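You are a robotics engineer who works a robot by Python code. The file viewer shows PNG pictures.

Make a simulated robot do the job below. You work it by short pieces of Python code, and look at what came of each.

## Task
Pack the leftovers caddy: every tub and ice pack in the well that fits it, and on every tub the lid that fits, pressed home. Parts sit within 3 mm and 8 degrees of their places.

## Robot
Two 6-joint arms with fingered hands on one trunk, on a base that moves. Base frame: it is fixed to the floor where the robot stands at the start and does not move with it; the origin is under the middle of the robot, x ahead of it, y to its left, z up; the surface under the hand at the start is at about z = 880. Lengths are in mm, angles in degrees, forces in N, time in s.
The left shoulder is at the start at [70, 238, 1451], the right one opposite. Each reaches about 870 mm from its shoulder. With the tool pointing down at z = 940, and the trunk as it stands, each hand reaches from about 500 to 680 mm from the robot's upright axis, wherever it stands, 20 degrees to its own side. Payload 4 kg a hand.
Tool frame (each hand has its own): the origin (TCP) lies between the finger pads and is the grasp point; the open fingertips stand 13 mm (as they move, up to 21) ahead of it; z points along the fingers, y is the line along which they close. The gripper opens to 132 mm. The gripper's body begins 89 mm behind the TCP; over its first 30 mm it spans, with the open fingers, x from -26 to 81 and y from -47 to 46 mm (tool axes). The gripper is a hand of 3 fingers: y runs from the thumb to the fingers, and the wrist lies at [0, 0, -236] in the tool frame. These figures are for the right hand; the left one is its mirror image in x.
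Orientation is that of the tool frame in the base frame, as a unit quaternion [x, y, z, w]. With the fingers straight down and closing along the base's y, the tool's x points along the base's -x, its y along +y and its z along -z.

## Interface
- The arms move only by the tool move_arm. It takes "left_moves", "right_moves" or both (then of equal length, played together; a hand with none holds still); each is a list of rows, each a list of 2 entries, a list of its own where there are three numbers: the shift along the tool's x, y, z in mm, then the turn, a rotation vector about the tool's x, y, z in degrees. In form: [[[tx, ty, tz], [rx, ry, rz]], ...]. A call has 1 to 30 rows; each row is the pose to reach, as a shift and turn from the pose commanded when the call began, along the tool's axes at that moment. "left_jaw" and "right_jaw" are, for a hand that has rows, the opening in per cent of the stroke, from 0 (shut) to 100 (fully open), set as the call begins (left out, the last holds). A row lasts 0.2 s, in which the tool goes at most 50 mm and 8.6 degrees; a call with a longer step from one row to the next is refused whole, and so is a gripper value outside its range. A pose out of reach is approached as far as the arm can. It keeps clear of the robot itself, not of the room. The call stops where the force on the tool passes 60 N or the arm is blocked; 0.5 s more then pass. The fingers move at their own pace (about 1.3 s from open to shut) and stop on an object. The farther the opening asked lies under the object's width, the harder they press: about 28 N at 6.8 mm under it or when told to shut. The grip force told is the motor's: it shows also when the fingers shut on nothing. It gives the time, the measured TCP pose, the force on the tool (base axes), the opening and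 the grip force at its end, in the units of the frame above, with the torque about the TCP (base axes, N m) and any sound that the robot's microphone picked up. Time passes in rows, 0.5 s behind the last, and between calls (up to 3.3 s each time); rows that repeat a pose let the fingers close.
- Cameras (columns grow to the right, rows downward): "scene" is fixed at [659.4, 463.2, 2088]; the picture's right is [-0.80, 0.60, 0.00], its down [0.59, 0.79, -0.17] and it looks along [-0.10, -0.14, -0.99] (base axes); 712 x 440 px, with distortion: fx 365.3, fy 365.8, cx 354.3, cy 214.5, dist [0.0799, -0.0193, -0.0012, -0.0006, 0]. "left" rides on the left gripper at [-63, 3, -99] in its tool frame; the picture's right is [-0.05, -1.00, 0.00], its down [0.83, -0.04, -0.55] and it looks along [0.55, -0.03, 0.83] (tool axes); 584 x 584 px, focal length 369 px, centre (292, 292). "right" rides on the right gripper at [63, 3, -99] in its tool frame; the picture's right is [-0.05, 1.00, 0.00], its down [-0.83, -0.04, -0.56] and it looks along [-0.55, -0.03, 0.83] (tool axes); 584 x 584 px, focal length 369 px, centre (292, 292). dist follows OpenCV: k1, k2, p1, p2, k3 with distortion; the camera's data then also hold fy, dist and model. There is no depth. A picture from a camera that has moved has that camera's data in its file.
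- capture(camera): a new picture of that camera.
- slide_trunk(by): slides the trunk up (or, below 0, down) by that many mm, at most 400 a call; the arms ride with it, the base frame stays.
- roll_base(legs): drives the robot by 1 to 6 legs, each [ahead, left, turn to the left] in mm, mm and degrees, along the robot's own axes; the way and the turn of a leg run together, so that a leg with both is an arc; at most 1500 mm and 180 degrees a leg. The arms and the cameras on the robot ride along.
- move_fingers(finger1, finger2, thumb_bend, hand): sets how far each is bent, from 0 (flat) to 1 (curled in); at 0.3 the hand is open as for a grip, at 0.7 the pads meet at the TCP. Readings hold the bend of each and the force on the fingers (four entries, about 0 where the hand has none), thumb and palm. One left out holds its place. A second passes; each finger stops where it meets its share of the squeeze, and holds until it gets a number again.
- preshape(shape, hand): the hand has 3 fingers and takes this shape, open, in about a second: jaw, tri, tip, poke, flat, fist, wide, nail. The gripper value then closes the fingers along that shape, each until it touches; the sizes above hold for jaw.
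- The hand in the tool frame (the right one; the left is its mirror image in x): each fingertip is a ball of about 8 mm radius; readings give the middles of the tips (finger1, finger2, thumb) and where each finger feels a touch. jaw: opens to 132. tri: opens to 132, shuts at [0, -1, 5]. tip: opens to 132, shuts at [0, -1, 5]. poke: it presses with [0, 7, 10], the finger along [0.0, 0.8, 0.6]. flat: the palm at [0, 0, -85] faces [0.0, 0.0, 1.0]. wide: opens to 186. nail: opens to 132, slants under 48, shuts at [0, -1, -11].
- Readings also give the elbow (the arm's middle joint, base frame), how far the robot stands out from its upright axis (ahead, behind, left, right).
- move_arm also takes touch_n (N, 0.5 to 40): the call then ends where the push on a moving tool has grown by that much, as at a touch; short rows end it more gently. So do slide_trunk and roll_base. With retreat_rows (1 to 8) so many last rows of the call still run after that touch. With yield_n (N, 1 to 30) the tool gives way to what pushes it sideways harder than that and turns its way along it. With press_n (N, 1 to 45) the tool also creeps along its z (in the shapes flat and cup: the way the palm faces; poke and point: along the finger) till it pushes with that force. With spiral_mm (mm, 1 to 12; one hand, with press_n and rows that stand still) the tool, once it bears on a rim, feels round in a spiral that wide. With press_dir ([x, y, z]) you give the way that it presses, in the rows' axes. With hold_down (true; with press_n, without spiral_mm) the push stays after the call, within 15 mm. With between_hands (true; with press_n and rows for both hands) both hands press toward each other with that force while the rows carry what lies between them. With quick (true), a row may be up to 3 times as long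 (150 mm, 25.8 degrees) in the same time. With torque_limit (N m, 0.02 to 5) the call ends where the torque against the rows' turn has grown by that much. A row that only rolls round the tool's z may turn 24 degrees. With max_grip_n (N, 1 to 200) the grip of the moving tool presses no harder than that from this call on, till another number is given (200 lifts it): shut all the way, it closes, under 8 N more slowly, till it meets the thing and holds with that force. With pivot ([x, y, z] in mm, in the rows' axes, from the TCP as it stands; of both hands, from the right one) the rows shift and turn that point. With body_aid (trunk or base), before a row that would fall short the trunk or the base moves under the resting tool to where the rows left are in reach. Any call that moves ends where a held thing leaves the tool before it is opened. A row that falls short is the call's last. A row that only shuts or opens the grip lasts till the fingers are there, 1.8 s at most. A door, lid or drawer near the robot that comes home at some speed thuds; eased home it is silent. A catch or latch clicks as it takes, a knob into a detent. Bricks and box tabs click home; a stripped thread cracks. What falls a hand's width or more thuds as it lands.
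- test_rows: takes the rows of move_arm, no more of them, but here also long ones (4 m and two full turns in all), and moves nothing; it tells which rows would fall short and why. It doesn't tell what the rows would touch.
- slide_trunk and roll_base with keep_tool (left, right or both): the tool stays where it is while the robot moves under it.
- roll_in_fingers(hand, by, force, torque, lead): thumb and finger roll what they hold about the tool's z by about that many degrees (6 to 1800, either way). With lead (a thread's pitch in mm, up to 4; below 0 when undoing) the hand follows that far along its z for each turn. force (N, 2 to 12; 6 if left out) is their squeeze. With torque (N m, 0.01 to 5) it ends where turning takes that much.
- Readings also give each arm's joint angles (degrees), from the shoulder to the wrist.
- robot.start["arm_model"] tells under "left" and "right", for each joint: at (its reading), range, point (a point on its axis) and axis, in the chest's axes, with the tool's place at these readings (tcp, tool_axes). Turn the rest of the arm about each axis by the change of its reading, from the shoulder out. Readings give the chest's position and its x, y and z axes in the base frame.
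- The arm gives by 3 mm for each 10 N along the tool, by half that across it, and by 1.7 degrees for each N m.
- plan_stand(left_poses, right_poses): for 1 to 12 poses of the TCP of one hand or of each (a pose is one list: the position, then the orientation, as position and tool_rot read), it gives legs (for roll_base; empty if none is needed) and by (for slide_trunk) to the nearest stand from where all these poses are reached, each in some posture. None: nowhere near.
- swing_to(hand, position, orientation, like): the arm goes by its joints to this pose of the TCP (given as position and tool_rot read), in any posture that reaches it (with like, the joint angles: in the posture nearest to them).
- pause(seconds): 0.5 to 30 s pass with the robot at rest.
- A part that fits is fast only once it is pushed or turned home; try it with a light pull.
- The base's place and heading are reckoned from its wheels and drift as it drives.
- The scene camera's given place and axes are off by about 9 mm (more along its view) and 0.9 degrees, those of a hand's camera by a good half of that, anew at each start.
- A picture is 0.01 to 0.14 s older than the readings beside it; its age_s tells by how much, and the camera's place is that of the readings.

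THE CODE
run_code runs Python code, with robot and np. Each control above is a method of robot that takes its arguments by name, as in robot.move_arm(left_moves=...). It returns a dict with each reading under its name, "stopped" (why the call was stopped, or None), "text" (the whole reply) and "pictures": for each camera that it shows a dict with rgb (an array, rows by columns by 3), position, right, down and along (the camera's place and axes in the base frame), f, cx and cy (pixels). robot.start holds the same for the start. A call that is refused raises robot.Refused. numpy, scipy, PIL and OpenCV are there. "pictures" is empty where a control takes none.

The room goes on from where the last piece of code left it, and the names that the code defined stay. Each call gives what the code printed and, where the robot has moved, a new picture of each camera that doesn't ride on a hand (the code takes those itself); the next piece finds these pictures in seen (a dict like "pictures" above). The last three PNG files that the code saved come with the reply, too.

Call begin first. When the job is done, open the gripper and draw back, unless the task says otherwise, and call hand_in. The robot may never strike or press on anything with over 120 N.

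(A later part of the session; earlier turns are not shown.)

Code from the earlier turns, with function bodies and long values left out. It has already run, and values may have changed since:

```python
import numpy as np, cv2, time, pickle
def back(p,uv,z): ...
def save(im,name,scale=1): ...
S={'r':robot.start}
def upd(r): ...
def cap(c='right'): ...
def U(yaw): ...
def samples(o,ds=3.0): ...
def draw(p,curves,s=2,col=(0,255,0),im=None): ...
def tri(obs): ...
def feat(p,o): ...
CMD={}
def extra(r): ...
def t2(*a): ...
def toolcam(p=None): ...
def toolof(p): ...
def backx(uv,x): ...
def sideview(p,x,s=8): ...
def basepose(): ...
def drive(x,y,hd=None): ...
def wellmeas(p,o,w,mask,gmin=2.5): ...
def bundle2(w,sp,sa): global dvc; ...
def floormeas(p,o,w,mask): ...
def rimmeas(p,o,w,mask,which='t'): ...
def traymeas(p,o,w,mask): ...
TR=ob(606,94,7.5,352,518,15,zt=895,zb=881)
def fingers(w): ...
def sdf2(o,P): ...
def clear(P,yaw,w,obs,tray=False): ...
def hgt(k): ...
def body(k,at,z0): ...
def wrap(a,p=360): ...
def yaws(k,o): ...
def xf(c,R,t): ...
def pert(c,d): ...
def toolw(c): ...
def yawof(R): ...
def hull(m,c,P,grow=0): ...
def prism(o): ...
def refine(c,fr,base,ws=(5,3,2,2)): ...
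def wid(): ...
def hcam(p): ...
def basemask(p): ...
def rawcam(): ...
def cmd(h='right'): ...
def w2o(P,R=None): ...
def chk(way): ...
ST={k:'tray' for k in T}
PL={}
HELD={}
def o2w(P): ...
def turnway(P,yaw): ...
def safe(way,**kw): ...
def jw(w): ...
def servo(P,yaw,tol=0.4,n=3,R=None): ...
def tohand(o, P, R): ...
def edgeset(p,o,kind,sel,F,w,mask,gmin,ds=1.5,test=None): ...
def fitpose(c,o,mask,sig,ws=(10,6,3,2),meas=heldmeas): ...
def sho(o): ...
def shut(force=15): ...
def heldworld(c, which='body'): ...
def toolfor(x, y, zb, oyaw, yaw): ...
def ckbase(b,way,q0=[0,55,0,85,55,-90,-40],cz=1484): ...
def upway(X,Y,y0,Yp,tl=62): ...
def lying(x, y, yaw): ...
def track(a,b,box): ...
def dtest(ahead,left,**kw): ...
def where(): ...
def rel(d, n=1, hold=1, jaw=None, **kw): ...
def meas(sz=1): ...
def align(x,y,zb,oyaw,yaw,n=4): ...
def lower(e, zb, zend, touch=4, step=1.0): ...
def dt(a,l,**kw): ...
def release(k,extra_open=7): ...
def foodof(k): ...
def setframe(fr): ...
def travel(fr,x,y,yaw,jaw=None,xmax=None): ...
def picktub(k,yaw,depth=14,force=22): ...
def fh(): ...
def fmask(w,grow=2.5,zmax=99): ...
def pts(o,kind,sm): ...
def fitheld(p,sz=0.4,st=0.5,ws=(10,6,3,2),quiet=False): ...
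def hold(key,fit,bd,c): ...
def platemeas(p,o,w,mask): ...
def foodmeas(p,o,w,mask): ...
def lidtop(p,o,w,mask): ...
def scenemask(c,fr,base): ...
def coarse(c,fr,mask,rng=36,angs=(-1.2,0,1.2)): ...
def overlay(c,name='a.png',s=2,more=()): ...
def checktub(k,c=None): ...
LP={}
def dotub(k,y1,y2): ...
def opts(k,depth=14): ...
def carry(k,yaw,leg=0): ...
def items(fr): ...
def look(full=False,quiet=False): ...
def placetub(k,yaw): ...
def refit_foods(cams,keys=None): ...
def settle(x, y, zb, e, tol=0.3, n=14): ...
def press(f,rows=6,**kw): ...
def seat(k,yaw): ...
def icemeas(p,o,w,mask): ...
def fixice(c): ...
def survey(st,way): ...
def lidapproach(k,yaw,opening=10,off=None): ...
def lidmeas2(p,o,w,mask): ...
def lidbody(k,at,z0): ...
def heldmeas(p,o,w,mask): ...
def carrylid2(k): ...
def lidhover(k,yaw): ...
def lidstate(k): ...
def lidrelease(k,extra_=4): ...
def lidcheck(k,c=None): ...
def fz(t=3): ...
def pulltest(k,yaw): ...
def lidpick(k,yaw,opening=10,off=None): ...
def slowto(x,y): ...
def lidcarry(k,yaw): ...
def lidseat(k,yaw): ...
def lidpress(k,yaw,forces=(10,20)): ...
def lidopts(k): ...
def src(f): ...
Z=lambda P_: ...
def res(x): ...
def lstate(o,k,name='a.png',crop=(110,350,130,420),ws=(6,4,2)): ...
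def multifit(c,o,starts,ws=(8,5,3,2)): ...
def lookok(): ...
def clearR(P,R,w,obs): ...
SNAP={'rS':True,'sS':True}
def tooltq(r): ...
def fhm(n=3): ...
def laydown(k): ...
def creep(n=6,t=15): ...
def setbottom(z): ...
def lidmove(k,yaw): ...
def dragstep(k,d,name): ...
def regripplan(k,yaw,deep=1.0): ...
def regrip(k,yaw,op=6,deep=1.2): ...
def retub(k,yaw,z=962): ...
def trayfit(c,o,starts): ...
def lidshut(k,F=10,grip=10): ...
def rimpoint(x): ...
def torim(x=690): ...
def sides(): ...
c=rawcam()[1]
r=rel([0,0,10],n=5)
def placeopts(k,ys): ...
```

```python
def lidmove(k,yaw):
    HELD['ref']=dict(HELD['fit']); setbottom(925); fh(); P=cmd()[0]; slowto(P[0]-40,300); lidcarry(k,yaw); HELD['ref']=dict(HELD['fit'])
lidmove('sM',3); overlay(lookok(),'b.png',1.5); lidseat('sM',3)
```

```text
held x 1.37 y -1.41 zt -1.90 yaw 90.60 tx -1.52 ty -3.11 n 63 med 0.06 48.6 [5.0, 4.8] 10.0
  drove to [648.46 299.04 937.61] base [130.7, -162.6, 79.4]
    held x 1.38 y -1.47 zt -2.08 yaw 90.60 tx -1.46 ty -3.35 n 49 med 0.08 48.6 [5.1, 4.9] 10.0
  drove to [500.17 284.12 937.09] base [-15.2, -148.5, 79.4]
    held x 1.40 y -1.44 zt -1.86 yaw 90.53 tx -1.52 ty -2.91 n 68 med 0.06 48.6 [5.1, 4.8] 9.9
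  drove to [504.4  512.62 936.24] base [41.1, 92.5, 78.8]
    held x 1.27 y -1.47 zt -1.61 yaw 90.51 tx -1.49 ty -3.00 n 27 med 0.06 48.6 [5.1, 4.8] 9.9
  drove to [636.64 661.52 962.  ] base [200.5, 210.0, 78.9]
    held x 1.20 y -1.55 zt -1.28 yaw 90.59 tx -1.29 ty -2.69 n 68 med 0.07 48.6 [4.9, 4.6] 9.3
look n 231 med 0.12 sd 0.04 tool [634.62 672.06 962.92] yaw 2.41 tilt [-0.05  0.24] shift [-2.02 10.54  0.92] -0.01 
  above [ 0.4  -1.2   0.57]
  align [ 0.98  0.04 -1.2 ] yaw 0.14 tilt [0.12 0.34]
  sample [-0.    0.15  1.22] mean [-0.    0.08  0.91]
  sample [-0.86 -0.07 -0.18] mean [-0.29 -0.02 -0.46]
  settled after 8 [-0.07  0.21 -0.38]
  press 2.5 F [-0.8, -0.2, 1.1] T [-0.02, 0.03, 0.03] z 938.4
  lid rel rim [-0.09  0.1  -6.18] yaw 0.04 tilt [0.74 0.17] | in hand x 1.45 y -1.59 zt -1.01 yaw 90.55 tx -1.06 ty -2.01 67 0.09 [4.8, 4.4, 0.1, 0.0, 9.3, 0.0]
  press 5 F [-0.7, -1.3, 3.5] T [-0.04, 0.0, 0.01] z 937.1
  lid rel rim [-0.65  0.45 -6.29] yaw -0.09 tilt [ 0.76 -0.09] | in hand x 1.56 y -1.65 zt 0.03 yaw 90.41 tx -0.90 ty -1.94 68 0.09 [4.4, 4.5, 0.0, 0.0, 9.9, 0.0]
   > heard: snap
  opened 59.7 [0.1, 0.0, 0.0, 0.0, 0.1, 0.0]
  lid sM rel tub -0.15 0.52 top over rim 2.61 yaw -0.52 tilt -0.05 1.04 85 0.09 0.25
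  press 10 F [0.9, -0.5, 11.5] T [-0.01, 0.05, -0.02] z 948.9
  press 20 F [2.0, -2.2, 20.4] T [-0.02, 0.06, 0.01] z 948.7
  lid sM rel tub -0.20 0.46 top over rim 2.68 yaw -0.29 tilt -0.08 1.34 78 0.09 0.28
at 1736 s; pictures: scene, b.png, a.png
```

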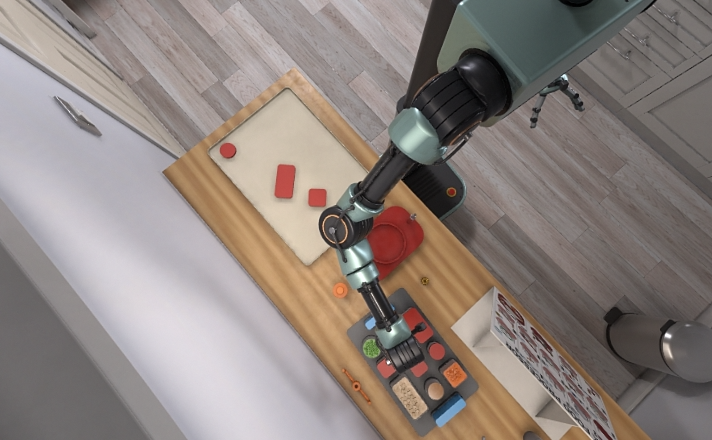

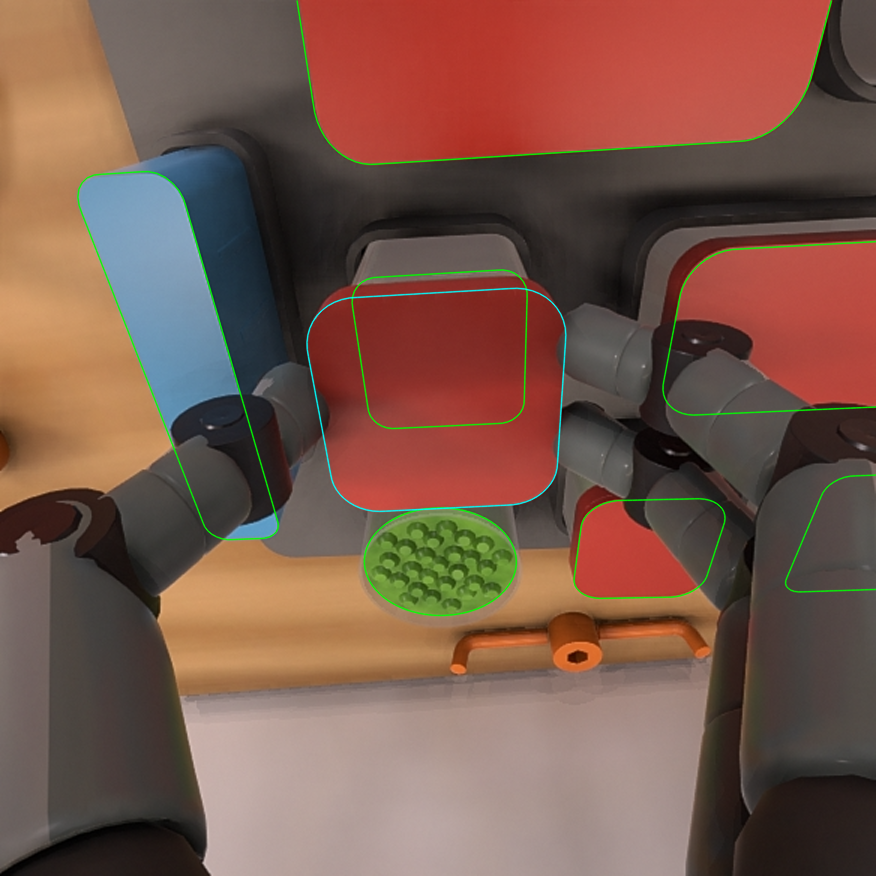

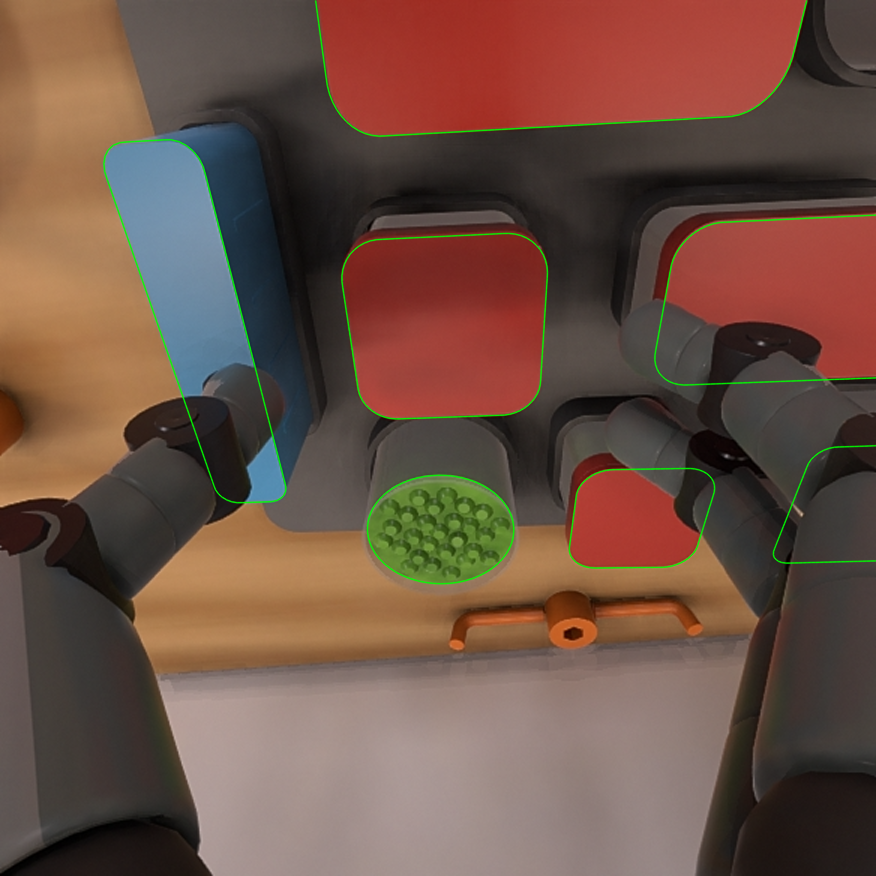

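```python
SNAP['sM']=True
def rimpush():
    HELD.pop('ref',None); r=press(3,7); fh()
    for F in (8,10,11,12,13,14):
        r=press(F,6); fh(); s=sides(); print('   thumb/finger side %.2f %.2f'%s)
        if max(s)>0.5 or min(s)>-1.9: break
    r=rel([0,0,10],n=5); fh(); print('   unloaded: thumb/finger side %.2f %.2f'%sides()); HELD['ref']=dict(HELD['fit'])
lidopts('cM'); lidpick('cM',60); torim()
```

```text
cM [(-150.0, -7.6), (-135.0, -5.9), (-120.0, -0.8), (-105.0, 2.4), (-90.0, 2.6), (-75.0, 2.7), (-60.0, 2.4), (-45.0, 5.0), (-30.0, 1.5), (-15.0, -3.7), (0.0, -6.2), (15.0, -6.2), (30.0, -3.8), (45.0, 1.3), (60.0, 8.7), (75.0, 7.6), (90.0, 4.9), (105.0, 4.9), (120.0, 6.8), (135.0, -0.6), (150.0, -5.8)] place [(-87, -1.9), (-60, -3.0), (-45, 0.1), (-20, 1.5), (3, 2.7), (25, 1.4), (45, 3.0), (70, -2.3), (93, -1.6)]
base [92.6, -558.2, 76.7] stop None
base [99.6, -574.5, 76.6] stop None
look n 125 med 0.13 sd 0.33 tool [ 765.64 -126.   1112.07] yaw 58.20 tilt [0.06 0.09] shift [ 0.62 -8.83  0.13] 0.31 
  lid (62, 0.2097849754425898) x 757.34 y -107.04 zt 892.61 yaw 0.02 tx 0.00 ty 0.00
  hover err [-0.62 -0.18  0.9 ] [-0.1 -0.1]
  low err [-0.35 -0.16  2.12] False
  press 2.5 F [0.2, 0.0, 2.7] T [0.07, 0.08, -0.03] z 897.5
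  down [-0.5  -0.26 -0.41] [1.4, 1.3, 0.0, 0.0, 0.0, 0.1]
  shut 45.7 [5.2, 5.8, 0.1, 0.1, 11.8, 0.0] [[11.9, 29.7, 4.6], [-11.5, 31.2, 5.2], [-0.6, -31.8, 4.0]] [-0.01 -0.01  0.02] [-0.8   0.38 -4.69]
    held x 0.57 y 0.59 zt -5.24 yaw -60.01 tx -0.50 ty 0.23 n 58 med 0.07 45.7 [5.2, 5.8] 11.8
  press 10 F [0.5, -0.6, 9.5] T [-0.04, -0.03, 0.0] z 897.2
   tool torque/force [ 0.05  0.01 -0.  ] [ 0.08 -0.74 -9.5 ] [7.1, 6.5, 0.1, 0.0, 14.3, 0.0]
    held x 0.57 y 0.43 zt -5.13 yaw -60.01 tx -0.35 ty 0.38 n 59 med 0.06 46.2 [7.1, 6.5] 14.3
    held x 0.57 y 0.52 zt -5.57 yaw -60.01 tx -0.58 ty 0.22 n 60 med 0.05 45.7 [5.0, 4.6] 9.3
  drove to [699.98 345.17 913.93] base [149.0, -109.5, 75.4]
    held x 0.63 y 1.09 zt -6.02 yaw -60.01 tx -1.05 ty -0.37 n 53 med 0.07 46.0 [4.4, 4.3] 8.6
look n 20 med 0.09 sd 0.26 tool [701.4  350.71 914.16] yaw 6.58 tilt [0.08 0.45] shift [1.42 5.55 0.23] -0.02 BAD
    held x 0.59 y 1.17 zt -6.04 yaw -60.01 tx -1.47 ty -0.46 n 50 med 0.07 46.0 [4.4, 4.3] 8.7
  over rim [  3.11  -0.1  900.62] -52.40200027838273 [-0.25  0.55]
at 1773 s; pictures: scene, a.png
```

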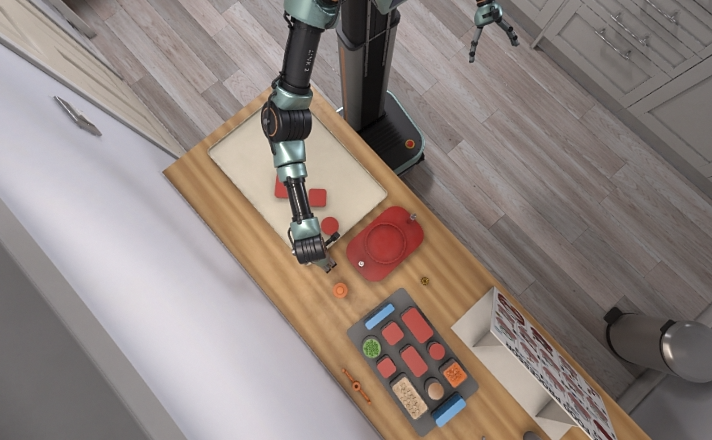

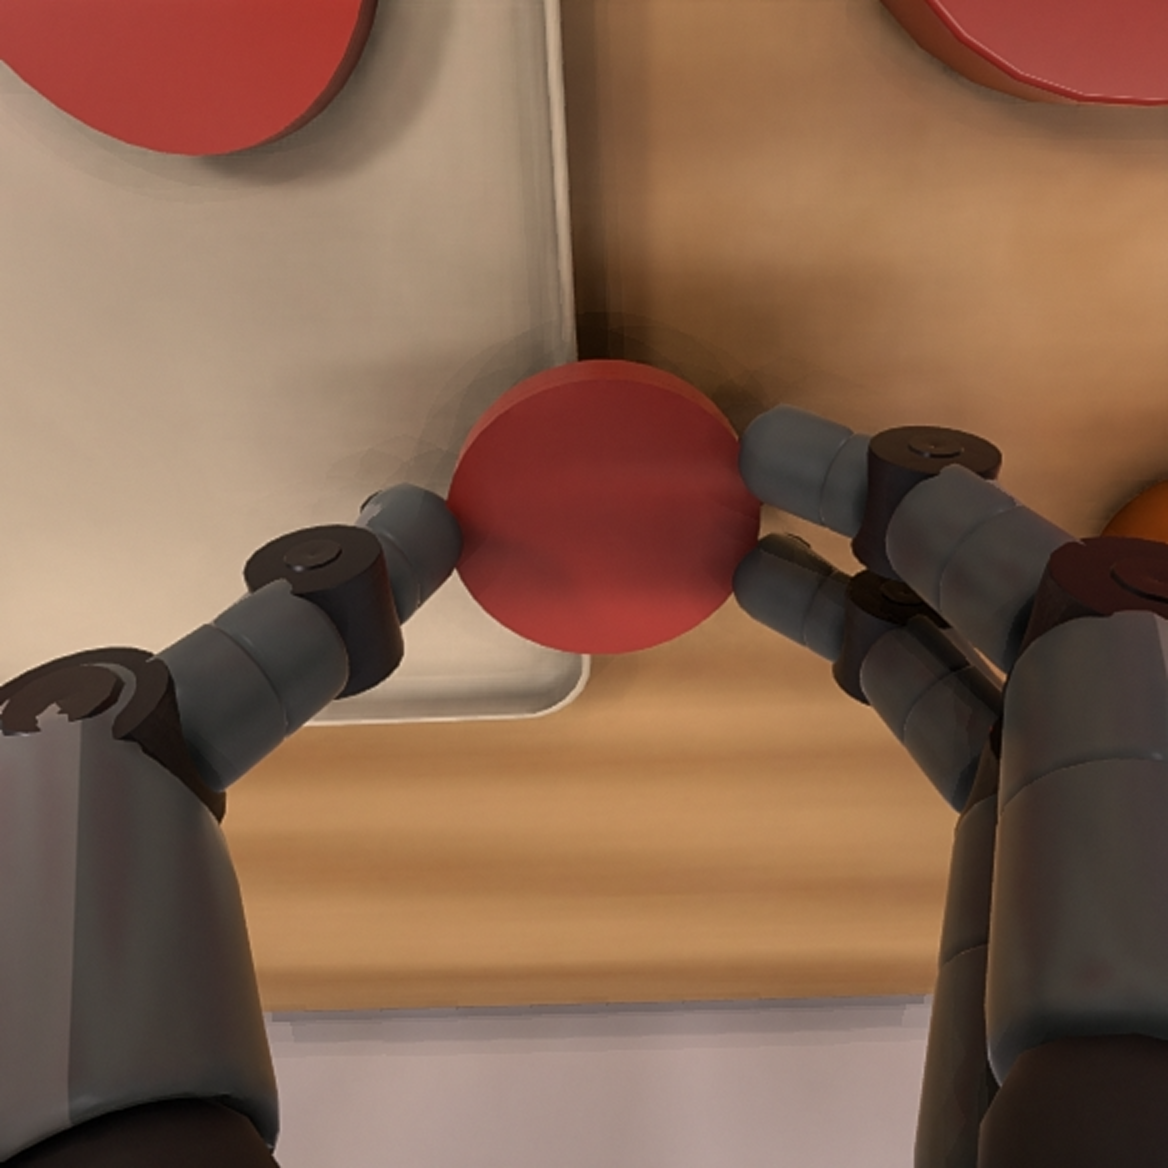

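```python
def rimoffset():
    c=rawcam()[1]; B=heldworld(c)[0]; im=c['rgb'].astype(float); g=im[...,2]; out=[]
    for v in range(10,120 if HELD['body']['a']>70 else 150,10):
        row=cv2.GaussianBlur(g[v-2:v+3],(0,0),0.8).mean(0); d=np.diff(row[235:335]); u=235+np.argmin(d)+0.5
        out.append((back(c,np.array([[u,v]],float),894.2)[0]-B)[:2])
    out=np.array(out); t=out@U(TR['yaw'])[:2]; s=out@U(TR['yaw']+90)[:2]; print('  rim outer edge rel lid',np.round(s,1)); return float(np.median(s))-1.3
def rimcentre():
    s=rimoffset(); print('  shift',s)
    if abs(s)>12: raise RuntimeError('rim')
    if abs(s)>0.7: rel(s*U(TR['yaw']+90),n=3); rimoffset()
rimcentre(); rimpush(); save(cap()['rgb'],'a.png',1.5)
```

```text
rim outer edge rel lid [-3.  -3.2 -3.  -3.2 -3.  -3.2 -3.  -3.2 -3.1 -3.2 -3.1 -3.2 -3.1 -3.2]
  shift -4.417536907968461
  rim outer edge rel lid [0.7 0.6 0.8 0.7 0.6 0.8 0.7 0.6 0.8 0.7 0.6 0.8 0.6 0.5]
  press 3 F [0.6, 0.5, 0.1] T [0.02, -0.02, 0.01] z 908.3
    held x 0.55 y 1.22 zt -5.79 yaw -60.01 tx -1.59 ty -0.76 n 46 med 0.04 45.4 [4.4, 4.7] 8.9
  press 8 F [0.6, -1.9, 8.1] T [0.0, 0.03, -0.02] z 908.5
    held x 0.64 y 0.67 zt -4.79 yaw -60.01 tx -1.09 ty -0.79 n 48 med 0.07 45.3 [5.1, 5.9] 11.8
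   thumb/finger side -4.29 -5.29
  press 10 F [-1.1, -1.3, 10.0] T [-0.03, 0.0, -0.05] z 908.0
    held x 0.57 y 0.55 zt -4.39 yaw -60.01 tx -0.76 ty -0.88 n 43 med 0.05 45.6 [5.6, 6.1] 12.3
   thumb/finger side -4.04 -4.74
  press 11 F [-1.1, -1.4, 11.6] T [-0.02, -0.02, -0.02] z 907.2
    held x 0.55 y 0.54 zt -3.82 yaw -60.01 tx -0.90 ty -0.75 n 44 med 0.04 45.5 [5.7, 6.3] 12.4
   thumb/finger side -3.41 -4.23
  press 12 F [-0.4, -2.7, 10.5] T [0.0, 0.0, -0.03] z 906.1
    held x 0.60 y 0.46 zt -3.23 yaw -60.01 tx -1.39 ty -0.86 n 45 med 0.06 45.5 [5.1, 6.3] 12.1
   thumb/finger side -2.60 -3.86
  press 13 F [-1.1, -1.4, 12.1] T [0.0, 0.0, -0.02] z 904.2
    held x 0.68 y 0.46 zt -2.13 yaw -60.01 tx -1.94 ty -1.11 n 44 med 0.08 45.9 [5.2, 6.4] 12.6
   thumb/finger side -1.25 -3.02
  press 14 F [-1.3, -1.6, 12.9] T [-0.03, -0.02, -0.01] z 903.8
    held x 0.74 y 0.46 zt -1.75 yaw -60.01 tx -2.60 ty -1.14 n 44 med 0.06 45.8 [5.0, 6.4] 12.7
   thumb/finger side -0.56 -2.94
    held x 0.96 y 0.93 zt -4.10 yaw -60.01 tx -3.07 ty -0.12 n 45 med 0.06 45.6 [4.4, 5.6] 9.2
   unloaded: thumb/finger side -2.69 -5.50
at 1786 s; pictures: scene, a.png
```

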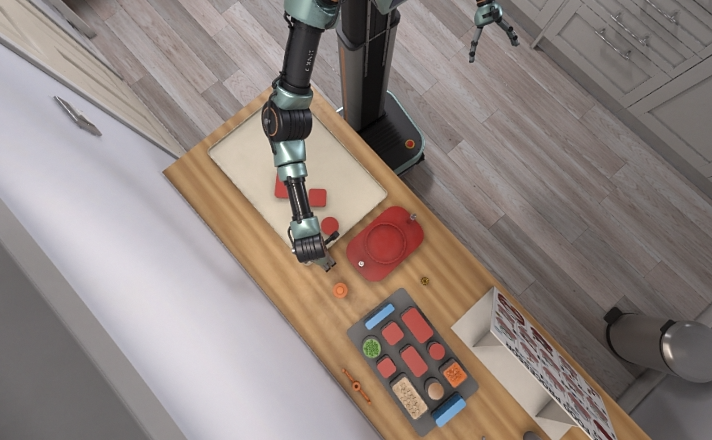

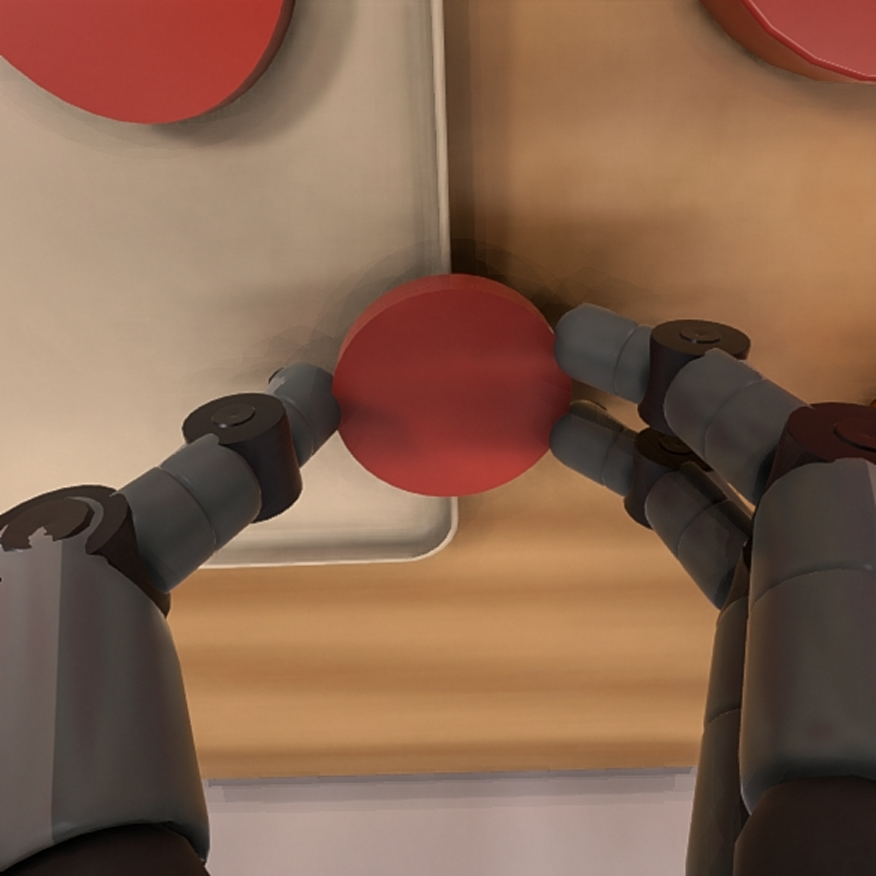

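```python
rel(-5.5*U(TR['yaw']+90),n=3); rimoffset(); HELD.pop('ref',None); r=press(4,8); fh()
for F in (8,10,11,12,13,14):
    r=press(F,6); fh(); s=sides(); print('   thumb/finger side %.2f %.2f'%s)
    if max(s)>1 or min(s)>-1.0: break
r=rel([0,0,10],n=5); fh(); print('   unloaded: thumb/finger side %.2f %.2f'%sides()); HELD['ref']=dict(HELD['fit'])
placeopts('cM',(-45,-30,-20,-10,3,15,25,35,45,55,70))
```

```text
rim outer edge rel lid [6.9 6.9 6.9 6.8 6.8 6.8 6.8 6.8 7.  7.  7.  6.9 6.9 6.9]
  press 4 F [-0.1, 0.1, 3.4] T [0.0, -0.02, -0.02] z 907.0
    held x 0.70 y 1.07 zt -2.97 yaw -60.01 tx -3.37 ty -0.67 n 48 med 0.06 45.8 [4.3, 6.4] 10.0
  press 8 F [0.2, -0.5, 6.9] T [0.07, -0.03, -0.01] z 905.1
    held x 0.72 y 0.89 zt -2.19 yaw -60.01 tx -2.70 ty -0.91 n 47 med 0.06 45.7 [4.6, 6.5] 11.1
   thumb/finger side -0.95 -3.42
  press 10 F [-0.1, -1.4, 9.5] T [0.03, -0.03, -0.02] z 904.6
    held x 0.68 y 0.73 zt -1.80 yaw -60.01 tx -2.29 ty -0.87 n 47 med 0.06 45.7 [4.6, 6.4] 11.7
   thumb/finger side -0.75 -2.84
  press 11 F [0.1, -1.2, 10.3] T [0.05, -0.04, 0.01] z 903.5
    held x 0.72 y 0.68 zt -1.63 yaw -60.01 tx -2.14 ty -0.91 n 47 med 0.06 45.7 [4.7, 6.5] 11.9
   thumb/finger side -0.66 -2.61
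  press 12 F [0.0, -1.5, 12.1] T [0.07, -0.04, -0.05] z 903.0
    held x 0.64 y 0.59 zt -1.14 yaw -60.01 tx -1.94 ty -0.75 n 47 med 0.08 46.0 [4.4, 6.6] 12.0
   thumb/finger side -0.26 -2.03
  press 13 F [-0.1, -0.6, 12.9] T [0.04, 0.0, -0.04] z 903.8
    held x 0.52 y 1.13 zt -0.31 yaw -60.01 tx -1.19 ty -0.82 n 47 med 0.07 45.9 [4.5, 6.4] 11.7
   thumb/finger side 0.23 -0.86
    held x 0.64 y 1.67 zt -2.46 yaw -60.01 tx -1.80 ty 0.16 n 46 med 0.08 45.0 [4.8, 5.3] 9.3
   unloaded: thumb/finger side -1.64 -3.29
-45 held [(5.2, 'rL'), (11.3, 'i2')] open 57 [(1.5, 'rL'), (8.2, 'i2')]
-30 held [(7.9, 'i2'), (10.4, 'rL')] open 57 [(4.1, 'i2'), (9.0, 'rL')]
-20 held [(6.9, 'i2'), (15.3, 'rL')] open 57 [(2.8, 'i2'), (13.8, 'rS')]
-10 held [(7.0, 'i2'), (17.0, 'rS')] open 57 [(2.7, 'i2'), (11.5, 'rS')]
3 held [(8.7, 'i2'), (16.0, 'rS')] open 57 [(4.3, 'i2'), (10.3, 'rS')]
15 held [(7.3, 'i2'), (16.6, 'rS')] open 57 [(3.0, 'i2'), (11.0, 'rS')]
25 held [(7.4, 'i2'), (14.7, 'sL')] open 57 [(3.2, 'i2'), (13.1, 'rS')]
35 held [(8.4, 'i2'), (10.1, 'sL')] open 57 [(4.6, 'i2'), (8.1, 'sL')]
45 held [(6.8, 'sL'), (10.5, 'i2')] open 57 [(3.4, 'sL'), (7.1, 'i2')]
55 held [(4.7, 'sL'), (9.5, 'rL')] open 57 [(0.6, 'sL'), (5.1, 'rL')]
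70 held [(3.3, 'sL'), (4.8, 'rL')] open 57 [(-1.4, 'sL'), (-0.2, 'rL')]
at 1797 s; pictures: scene
```

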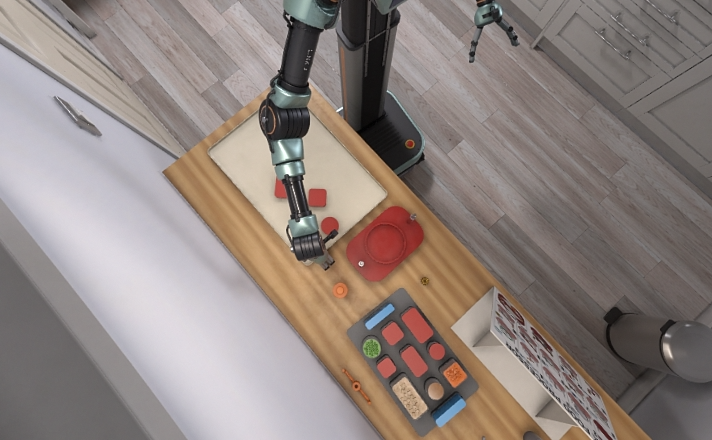

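```python
def lidmove(k,yaw,xc=None):
    xc=xc or (518 if abs(yaw)<50 else 497); w=PL[k]; t0=S['r']['time_s']
    HELD['ref']=dict(HELD['fit']); setbottom(925); fh(); P=cmd()[0]; slowto(P[0]-40,290); slowto(xc,255); c=look(True)
    P=cmd()[0]; safe(turnway(P,yaw) if turnway.__code__.co_argcount==2 else turnway(P,yaw,0),quiet=True,hold=1,astep=5); look(True)
    if abs(cmd()[0][0]-xc)>8: slowto(xc,285)
    setbottom(926); setframe('caddy'); slowto(xc+1,535); setbottom(956); look(True)
    if w['y']>760: slowto(max(w['x'],600),690); look(True)
    slowto(w['x'],w['y']-(5 if w['y']>760 else 10)); c=look(True)
    if not c['good']: overlay(c); raise RuntimeError('localisation')
    if np.hypot(*(cmd()[0][:2]-[w['x'],w['y']]))>22: slowto(w['x'],w['y']); c=look(True)
    HELD['ref']=dict(HELD['fit']); print('  carry time',S['r']['time_s']-t0); return c
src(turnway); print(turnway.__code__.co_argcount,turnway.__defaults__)
import dis; dis.dis(lidcarry)
```

```text
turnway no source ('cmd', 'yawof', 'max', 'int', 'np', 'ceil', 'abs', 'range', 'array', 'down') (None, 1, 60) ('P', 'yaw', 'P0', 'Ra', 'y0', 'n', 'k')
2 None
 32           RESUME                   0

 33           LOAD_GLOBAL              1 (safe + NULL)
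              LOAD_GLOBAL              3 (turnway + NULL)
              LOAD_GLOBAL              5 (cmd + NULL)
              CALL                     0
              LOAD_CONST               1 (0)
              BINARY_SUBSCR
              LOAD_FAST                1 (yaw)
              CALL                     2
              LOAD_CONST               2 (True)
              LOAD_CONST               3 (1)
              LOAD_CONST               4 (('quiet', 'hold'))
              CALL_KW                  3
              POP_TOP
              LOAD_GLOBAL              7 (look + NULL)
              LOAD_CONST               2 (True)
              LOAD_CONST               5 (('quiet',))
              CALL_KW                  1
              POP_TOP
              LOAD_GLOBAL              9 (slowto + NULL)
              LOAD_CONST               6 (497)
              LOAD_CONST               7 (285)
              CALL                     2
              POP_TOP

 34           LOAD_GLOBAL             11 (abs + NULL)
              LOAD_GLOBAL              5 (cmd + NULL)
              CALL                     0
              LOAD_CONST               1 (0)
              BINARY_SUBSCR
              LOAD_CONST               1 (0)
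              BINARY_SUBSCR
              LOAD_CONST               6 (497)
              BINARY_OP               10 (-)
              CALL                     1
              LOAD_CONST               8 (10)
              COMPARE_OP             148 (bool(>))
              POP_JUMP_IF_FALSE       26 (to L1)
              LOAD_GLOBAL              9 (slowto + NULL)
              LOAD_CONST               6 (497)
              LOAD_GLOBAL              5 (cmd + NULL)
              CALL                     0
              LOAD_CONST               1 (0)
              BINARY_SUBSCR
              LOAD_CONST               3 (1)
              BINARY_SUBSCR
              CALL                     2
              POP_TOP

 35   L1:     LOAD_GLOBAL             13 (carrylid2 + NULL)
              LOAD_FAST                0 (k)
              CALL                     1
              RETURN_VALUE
at 1797 s; pictures: none, as the robot has not moved
```

```python
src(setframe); c=lidmove('cM',3); overlay(c,'b.png',1.5); fh()
```

```text
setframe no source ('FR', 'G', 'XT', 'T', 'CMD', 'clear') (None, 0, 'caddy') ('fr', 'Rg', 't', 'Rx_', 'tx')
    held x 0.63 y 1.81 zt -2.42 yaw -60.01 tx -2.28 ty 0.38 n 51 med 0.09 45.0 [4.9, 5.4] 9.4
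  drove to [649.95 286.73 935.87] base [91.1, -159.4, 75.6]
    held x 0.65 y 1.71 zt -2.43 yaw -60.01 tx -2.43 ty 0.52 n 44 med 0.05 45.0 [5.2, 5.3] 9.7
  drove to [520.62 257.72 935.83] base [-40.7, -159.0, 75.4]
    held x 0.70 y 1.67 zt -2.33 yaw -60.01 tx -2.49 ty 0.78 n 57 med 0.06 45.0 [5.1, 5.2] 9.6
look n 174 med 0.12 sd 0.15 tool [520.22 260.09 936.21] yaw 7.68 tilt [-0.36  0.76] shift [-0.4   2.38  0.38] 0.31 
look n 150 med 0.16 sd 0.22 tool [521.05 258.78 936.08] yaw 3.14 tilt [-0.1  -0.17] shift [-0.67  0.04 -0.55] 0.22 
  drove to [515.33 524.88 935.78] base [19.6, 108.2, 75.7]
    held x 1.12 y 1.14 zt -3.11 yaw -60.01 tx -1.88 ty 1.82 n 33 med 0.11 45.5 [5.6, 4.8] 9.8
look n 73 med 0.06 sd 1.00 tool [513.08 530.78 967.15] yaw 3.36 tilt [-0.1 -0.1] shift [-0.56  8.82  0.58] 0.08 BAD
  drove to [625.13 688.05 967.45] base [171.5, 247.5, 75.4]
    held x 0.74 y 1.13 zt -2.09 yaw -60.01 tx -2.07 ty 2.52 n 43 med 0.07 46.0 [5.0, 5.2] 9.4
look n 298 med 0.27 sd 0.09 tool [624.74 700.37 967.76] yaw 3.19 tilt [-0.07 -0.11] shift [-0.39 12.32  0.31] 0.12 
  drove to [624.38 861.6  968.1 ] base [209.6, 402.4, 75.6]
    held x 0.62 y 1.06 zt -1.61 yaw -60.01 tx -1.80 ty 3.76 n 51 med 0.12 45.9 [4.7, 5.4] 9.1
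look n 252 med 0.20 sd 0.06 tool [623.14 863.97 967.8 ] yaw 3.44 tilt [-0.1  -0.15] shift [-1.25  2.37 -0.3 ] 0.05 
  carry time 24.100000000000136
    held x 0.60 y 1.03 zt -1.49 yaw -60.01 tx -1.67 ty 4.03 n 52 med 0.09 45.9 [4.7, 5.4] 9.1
at 1821 s; pictures: scene, b.png
```

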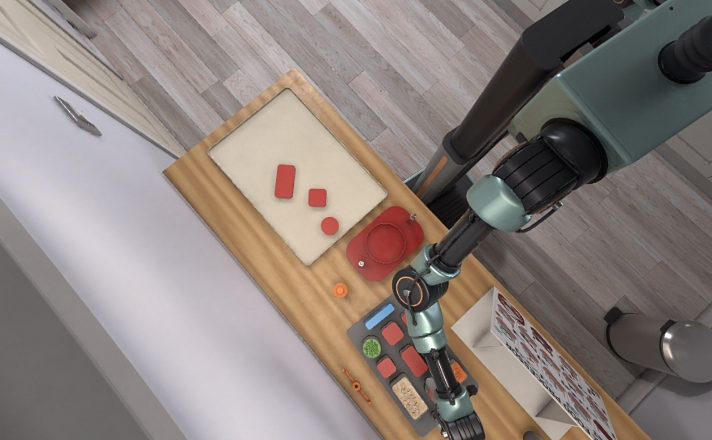

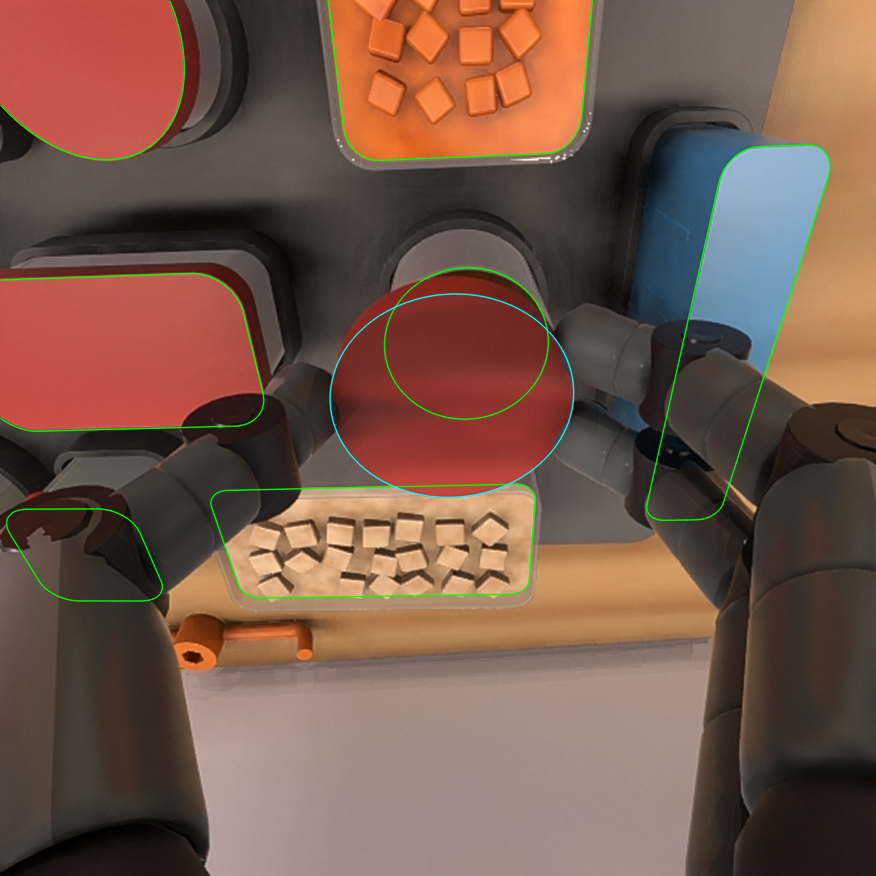

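```python
HELD.pop('ref',None); f=HELD['fit']; keep=dict(f)
for ty in (0,2,4,6):
    f.update(keep); f['ty']=ty
    for i in range(4): n,med=fitheld(cap(),sz=3,st=4,ws=(5,3,2),quiet=True)
    print(ty,sho(f),n,round(med,3))
c=cap(); save(draw(hcam(c),[pts(f,'t',samples(f,1)),pts(f,'b',samples(f,1))],5,(255,255,0))[800:1800,950:2050],'a.png',1); print(S['r']['right_fingertips'])
```

```text
0 x 0.61 y 1.02 zt -1.47 yaw -60.01 tx -1.61 ty 4.10 51 0.096
2 x 0.62 y 1.03 zt -1.50 yaw -60.01 tx -1.64 ty 4.03 51 0.076
4 x 0.60 y 1.04 zt -1.48 yaw -60.01 tx -1.68 ty 4.05 53 0.089
6 x 0.59 y 1.04 zt -1.47 yaw -60.01 tx -1.68 ty 4.04 55 0.094
[[11.9, 30.8, 4.4], [-12.3, 30.8, 5.6], [-0.6, -31.5, 4.3]]
at 1821 s; pictures: a.png
```

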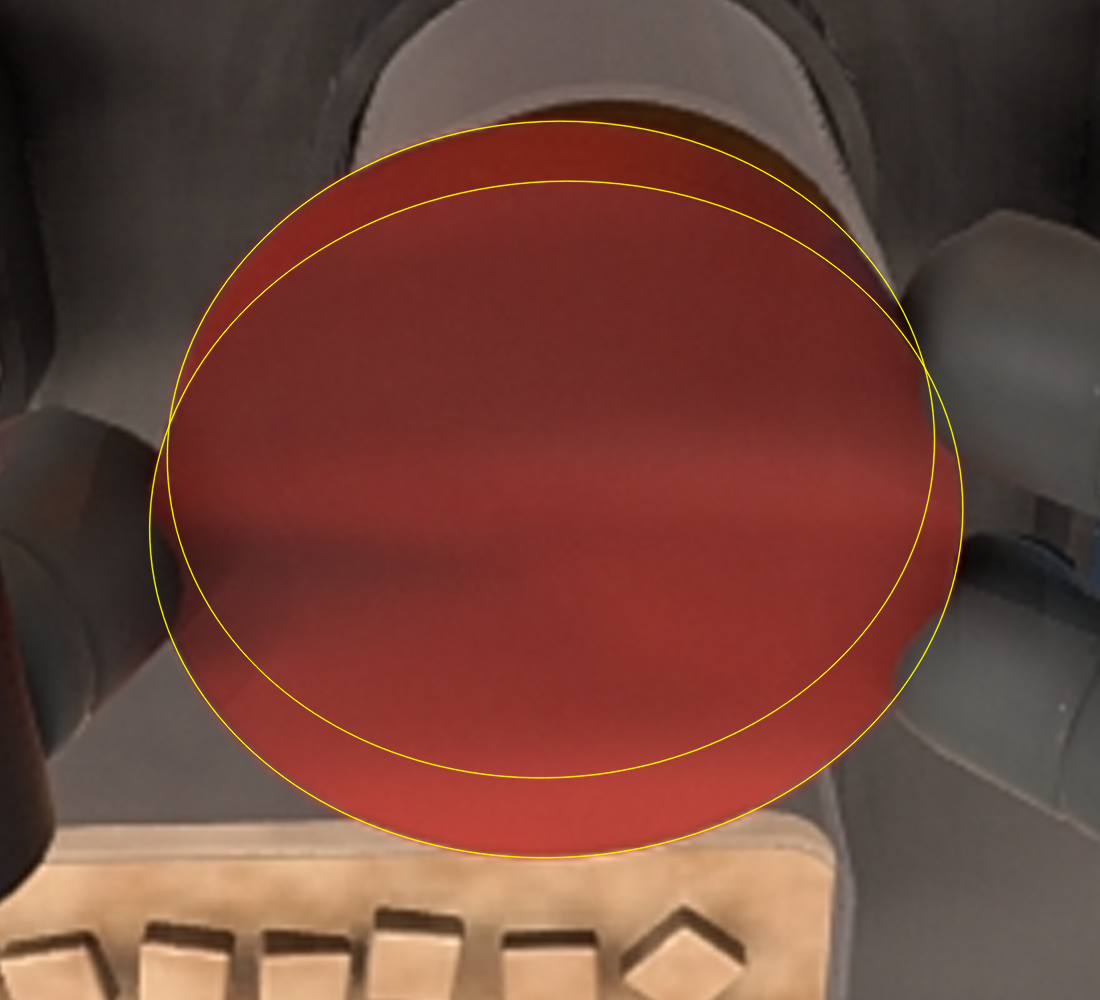

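```python
fitheld(cap(),sz=3,st=4,ws=(3,2),quiet=True); HELD['ref']=dict(HELD['fit']); placeopts('cM',(3,)); lidseat('cM',3)
```

```text
3 held [(6.8, 'i2'), (16.0, 'rS')] open 57 [(3.0, 'i2'), (11.0, 'rS')]
  above [-0.13  0.19  0.83]
  align [-0.24  0.37  0.06] yaw 0.00 tilt [-0.08  0.22]
  sample [ 0.58 -0.39  1.43] mean [ 0.29 -0.2   1.01]
  sample [-0.01  0.24 -0.79] mean [-0.    0.08 -0.66]
  not settled [-0.41  0.04 -0.33]
  press 2.5 F [0.4, 0.2, 1.7] T [0.03, 0.0, 0.02] z 937.9
  lid rel rim [ 0.37  0.59 -6.41] yaw 0.00 tilt [ 0.27 -0.04] | in hand x 0.71 y 0.86 zt -1.36 yaw -60.01 tx -1.21 ty 4.20 57 0.07 [4.5, 5.6, 0.1, 0.1, 9.0, 0.0]
  press 5 F [1.3, 0.2, 4.1] T [-0.01, -0.01, 0.03] z 937.5
  lid rel rim [ 0.24  0.36 -6.42] yaw 0.00 tilt [ 0.25 -0.04] | in hand x 0.74 y 0.88 zt -0.82 yaw -60.01 tx -1.25 ty 4.28 57 0.08 [4.7, 6.0, 0.0, 0.0, 9.4, 0.1]
   > heard: snap
  opened 56.8 [0.1, 0.0, 0.1, 0.1, 0.1, 0.0]
  lid cM rel tub 0.57 0.63 top over rim 2.55 yaw 0.00 tilt -0.18 0.48 74 0.08 0.31
  press 10 F [-1.4, -1.2, 9.7] T [-0.08, 0.01, 0.02] z 950.1
  press 20 F [0.6, -1.7, 19.9] T [-0.03, -0.06, -0.02] z 949.7
  lid cM rel tub 0.99 0.56 top over rim 2.62 yaw 0.00 tilt -0.33 0.74 68 0.12 0.36
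at 1852 s; pictures: scene, a.png
```

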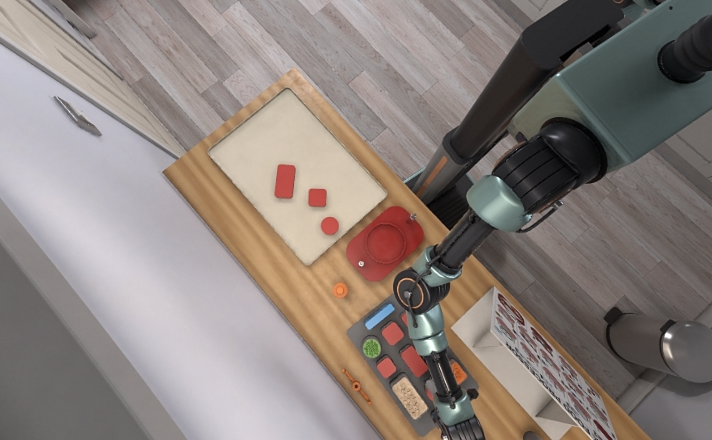

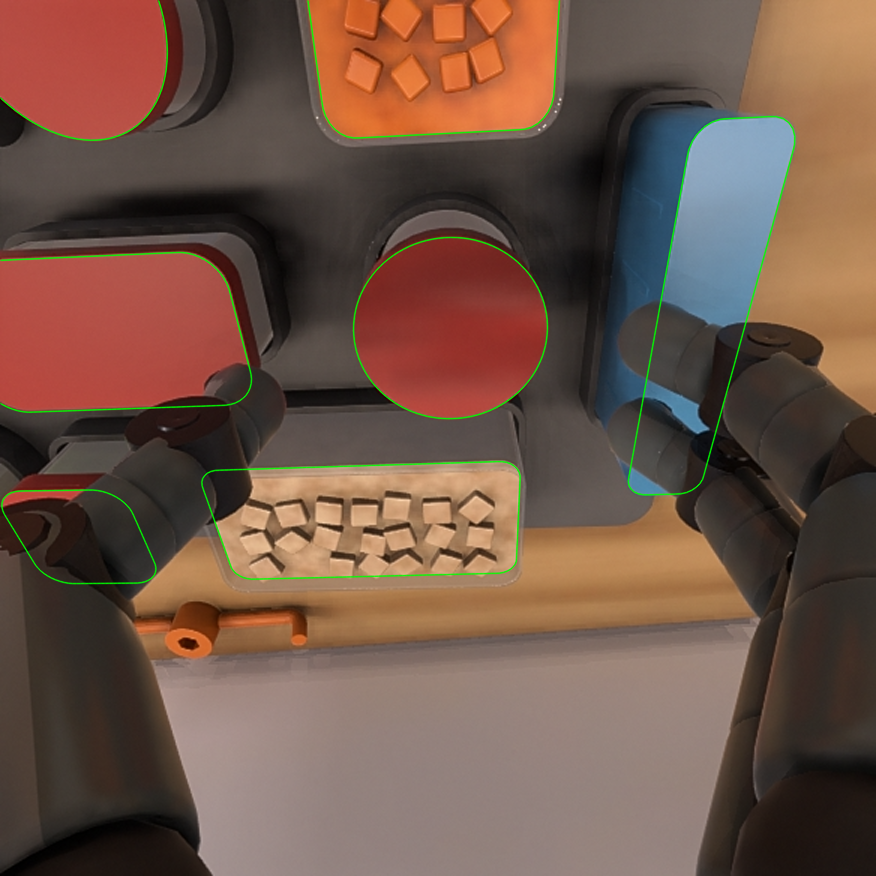

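```python
SNAP['cM']=True; lidopts('cL'); lidopts('sL'); lidopts('rL')
def sides():
    f=HELD['fit']; h=f['b']/2*np.sin(np.radians(f['tx'])); return f['zt']-h,f['zt']+h
def rimcentre(bias=0):
    s=rimoffset()-bias; print('  shift',s)
    if abs(s)>14: raise RuntimeError('rim')
    if abs(s)>0.7: rel(s*U(TR['yaw']+90),n=3); rimoffset()
def rimpush(Fs=(8,10,11,12,13,14,15)):
    HELD.pop('ref',None); r=press(3,9); fh()
    for F in Fs:
        r=press(F,6); fh(); s=sides(); print('   thumb/finger side %.2f %.2f'%s)
        if max(s)>0.3 or min(s)>-1.3: break
    r=rel([0,0,10],n=5); fh(); print('   unloaded: thumb/finger side %.2f %.2f'%sides()); HELD['ref']=dict(HELD['fit'])
lidpick('cL',-75); torim(); rimcentre(2)
```

```text
cL [(-150.0, 0.2), (-135.0, 5.8), (-120.0, 13.9), (-105.0, 23.7), (-90.0, 34.5), (-75.0, 23.1), (-60.0, 12.8), (-45.0, 4.5), (-30.0, -1.2), (-15.0, -4.2), (0.0, -4.2), (15.0, -4.1), (30.0, -4.3), (45.0, -1.4), (60.0, 4.3), (75.0, 12.5), (90.0, 22.8), (105.0, 34.2), (120.0, 24.0), (135.0, 14.1), (150.0, 6.0)] place [(-87, 0.5), (-60, 6.0), (-45, 7.1), (-20, 0.5), (3, 1.3), (25, 0.5), (45, 3.3), (70, -0.5), (93, 0.8)]
sL [(53.7, 31.0), (143.7, 29.8), (-126.3, 29.2), (-36.3, 21.7)] place [(93, -0.4), (-87, 1.4), (3, 9.3)]
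rL [(51.6, 31.9), (-128.4, 38.3)] place [(-87, 9.4), (93, 2.3)]
base [51.4, -124.6, 75.4] stop None
base [44.5, -148.7, 75.7] stop None
look n 412 med 0.16 sd 0.22 tool [ 624.19  283.24 1110.68] yaw -75.29 tilt [-0.12  0.04] shift [-1.15 -4.33  0.21] 0.14 
  lid (61, 0.1557056286691963) x 615.77 y 300.39 zt 892.61 yaw 0.01 tx 0.00 ty 0.00
  hover err [ 1.24  1.83 -1.67] [0.1  0.26]
  hover err [ 0.21 -0.48  0.69] [0.18 0.23]
  low err [-0.55  0.76  2.31] False
  press 2.5 F [0.3, -0.6, 2.7] T [-0.01, 0.05, 0.01] z 898.6
  down [-0.89  0.86 -0.69] [0.0, 0.7, 0.0, 0.1, 1.9, 0.1]
  shut 51.8 [5.4, 5.1, 0.0, 0.0, 10.4, 0.0] [[12.2, 32.0, 5.3], [-10.9, 33.1, 4.9], [0.0, -36.3, 3.8]] [ 0.05 -0.03 -0.01] [ 0.12 -1.06 -2.91]
    held x 1.46 y -0.61 zt -5.52 yaw 74.83 tx -0.37 ty -0.07 n 60 med 0.05 51.8 [5.4, 5.1] 10.4
  press 10 F [-0.6, -1.6, 10.4] T [-0.05, 0.13, 0.0] z 898.6
   tool torque/force [ 0.13 -0.05 -0.  ] [ -1.55  -0.49 -10.41] [7.1, 6.8, 0.0, 0.0, 14.7, 0.1]
    held x 1.49 y -0.67 zt -5.44 yaw 74.83 tx -0.37 ty -0.04 n 61 med 0.08 51.8 [7.1, 6.8] 14.7
    held x 1.35 y -0.53 zt -5.66 yaw 74.83 tx -0.40 ty -0.39 n 66 med 0.06 51.7 [4.6, 4.7] 9.0
   > stopped in leg 1: the held thing left the tool; the commanded pose is now the measured one
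  drove to [645.74 328.27 915.09] base [80.6, -126.6, 75.3]
Traceback (most recent call last):
  File "code150", line 14, in <module>
    lidpick('cL',-75); torim(); rimcentre(2)
                       ~~~~~^^
  File "code138", line 4, in torim
    slowto(q[0],q[1]); c=look(True)
    ~~~~~~^^^^^^^^^^^
RuntimeError: drive stopped
at 1882 s; pictures: scene
```

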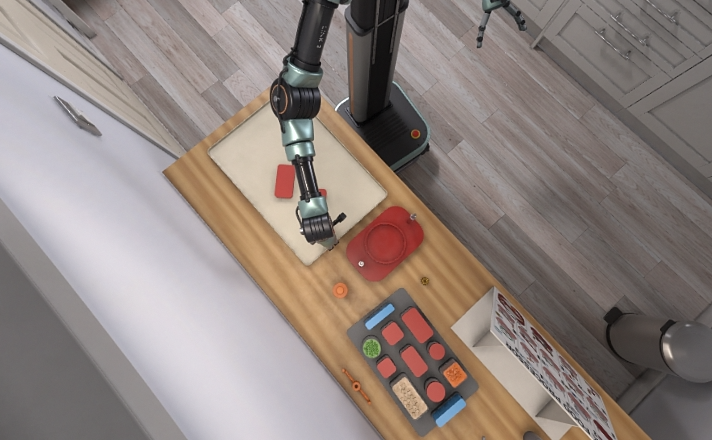

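```python
HELD.clear(); ST['LcL']='moved'; CMD.clear(); r=upd(robot.pause(seconds=1)); extra(r); c=rawcam()[1]; save(c['rgb'],'b.png',1.5)
r=rel([0,0,30],n=3); 
if r['stopped']: print(r['stopped']); r=rel([0,0,30],n=3)
r=rel([-10,-10,70],n=4,jaw=jw(100),hold=2); c=look(True); overlay(c)
```

```text
look n 130 med 0.12 sd 0.20 tool [ 635.37  315.03 1015.7 ] yaw 7.43 tilt [-0.41  0.02] shift [2.76 0.42 0.24] 0.01
at 1885 s; pictures: scene, b.png, a.png
```

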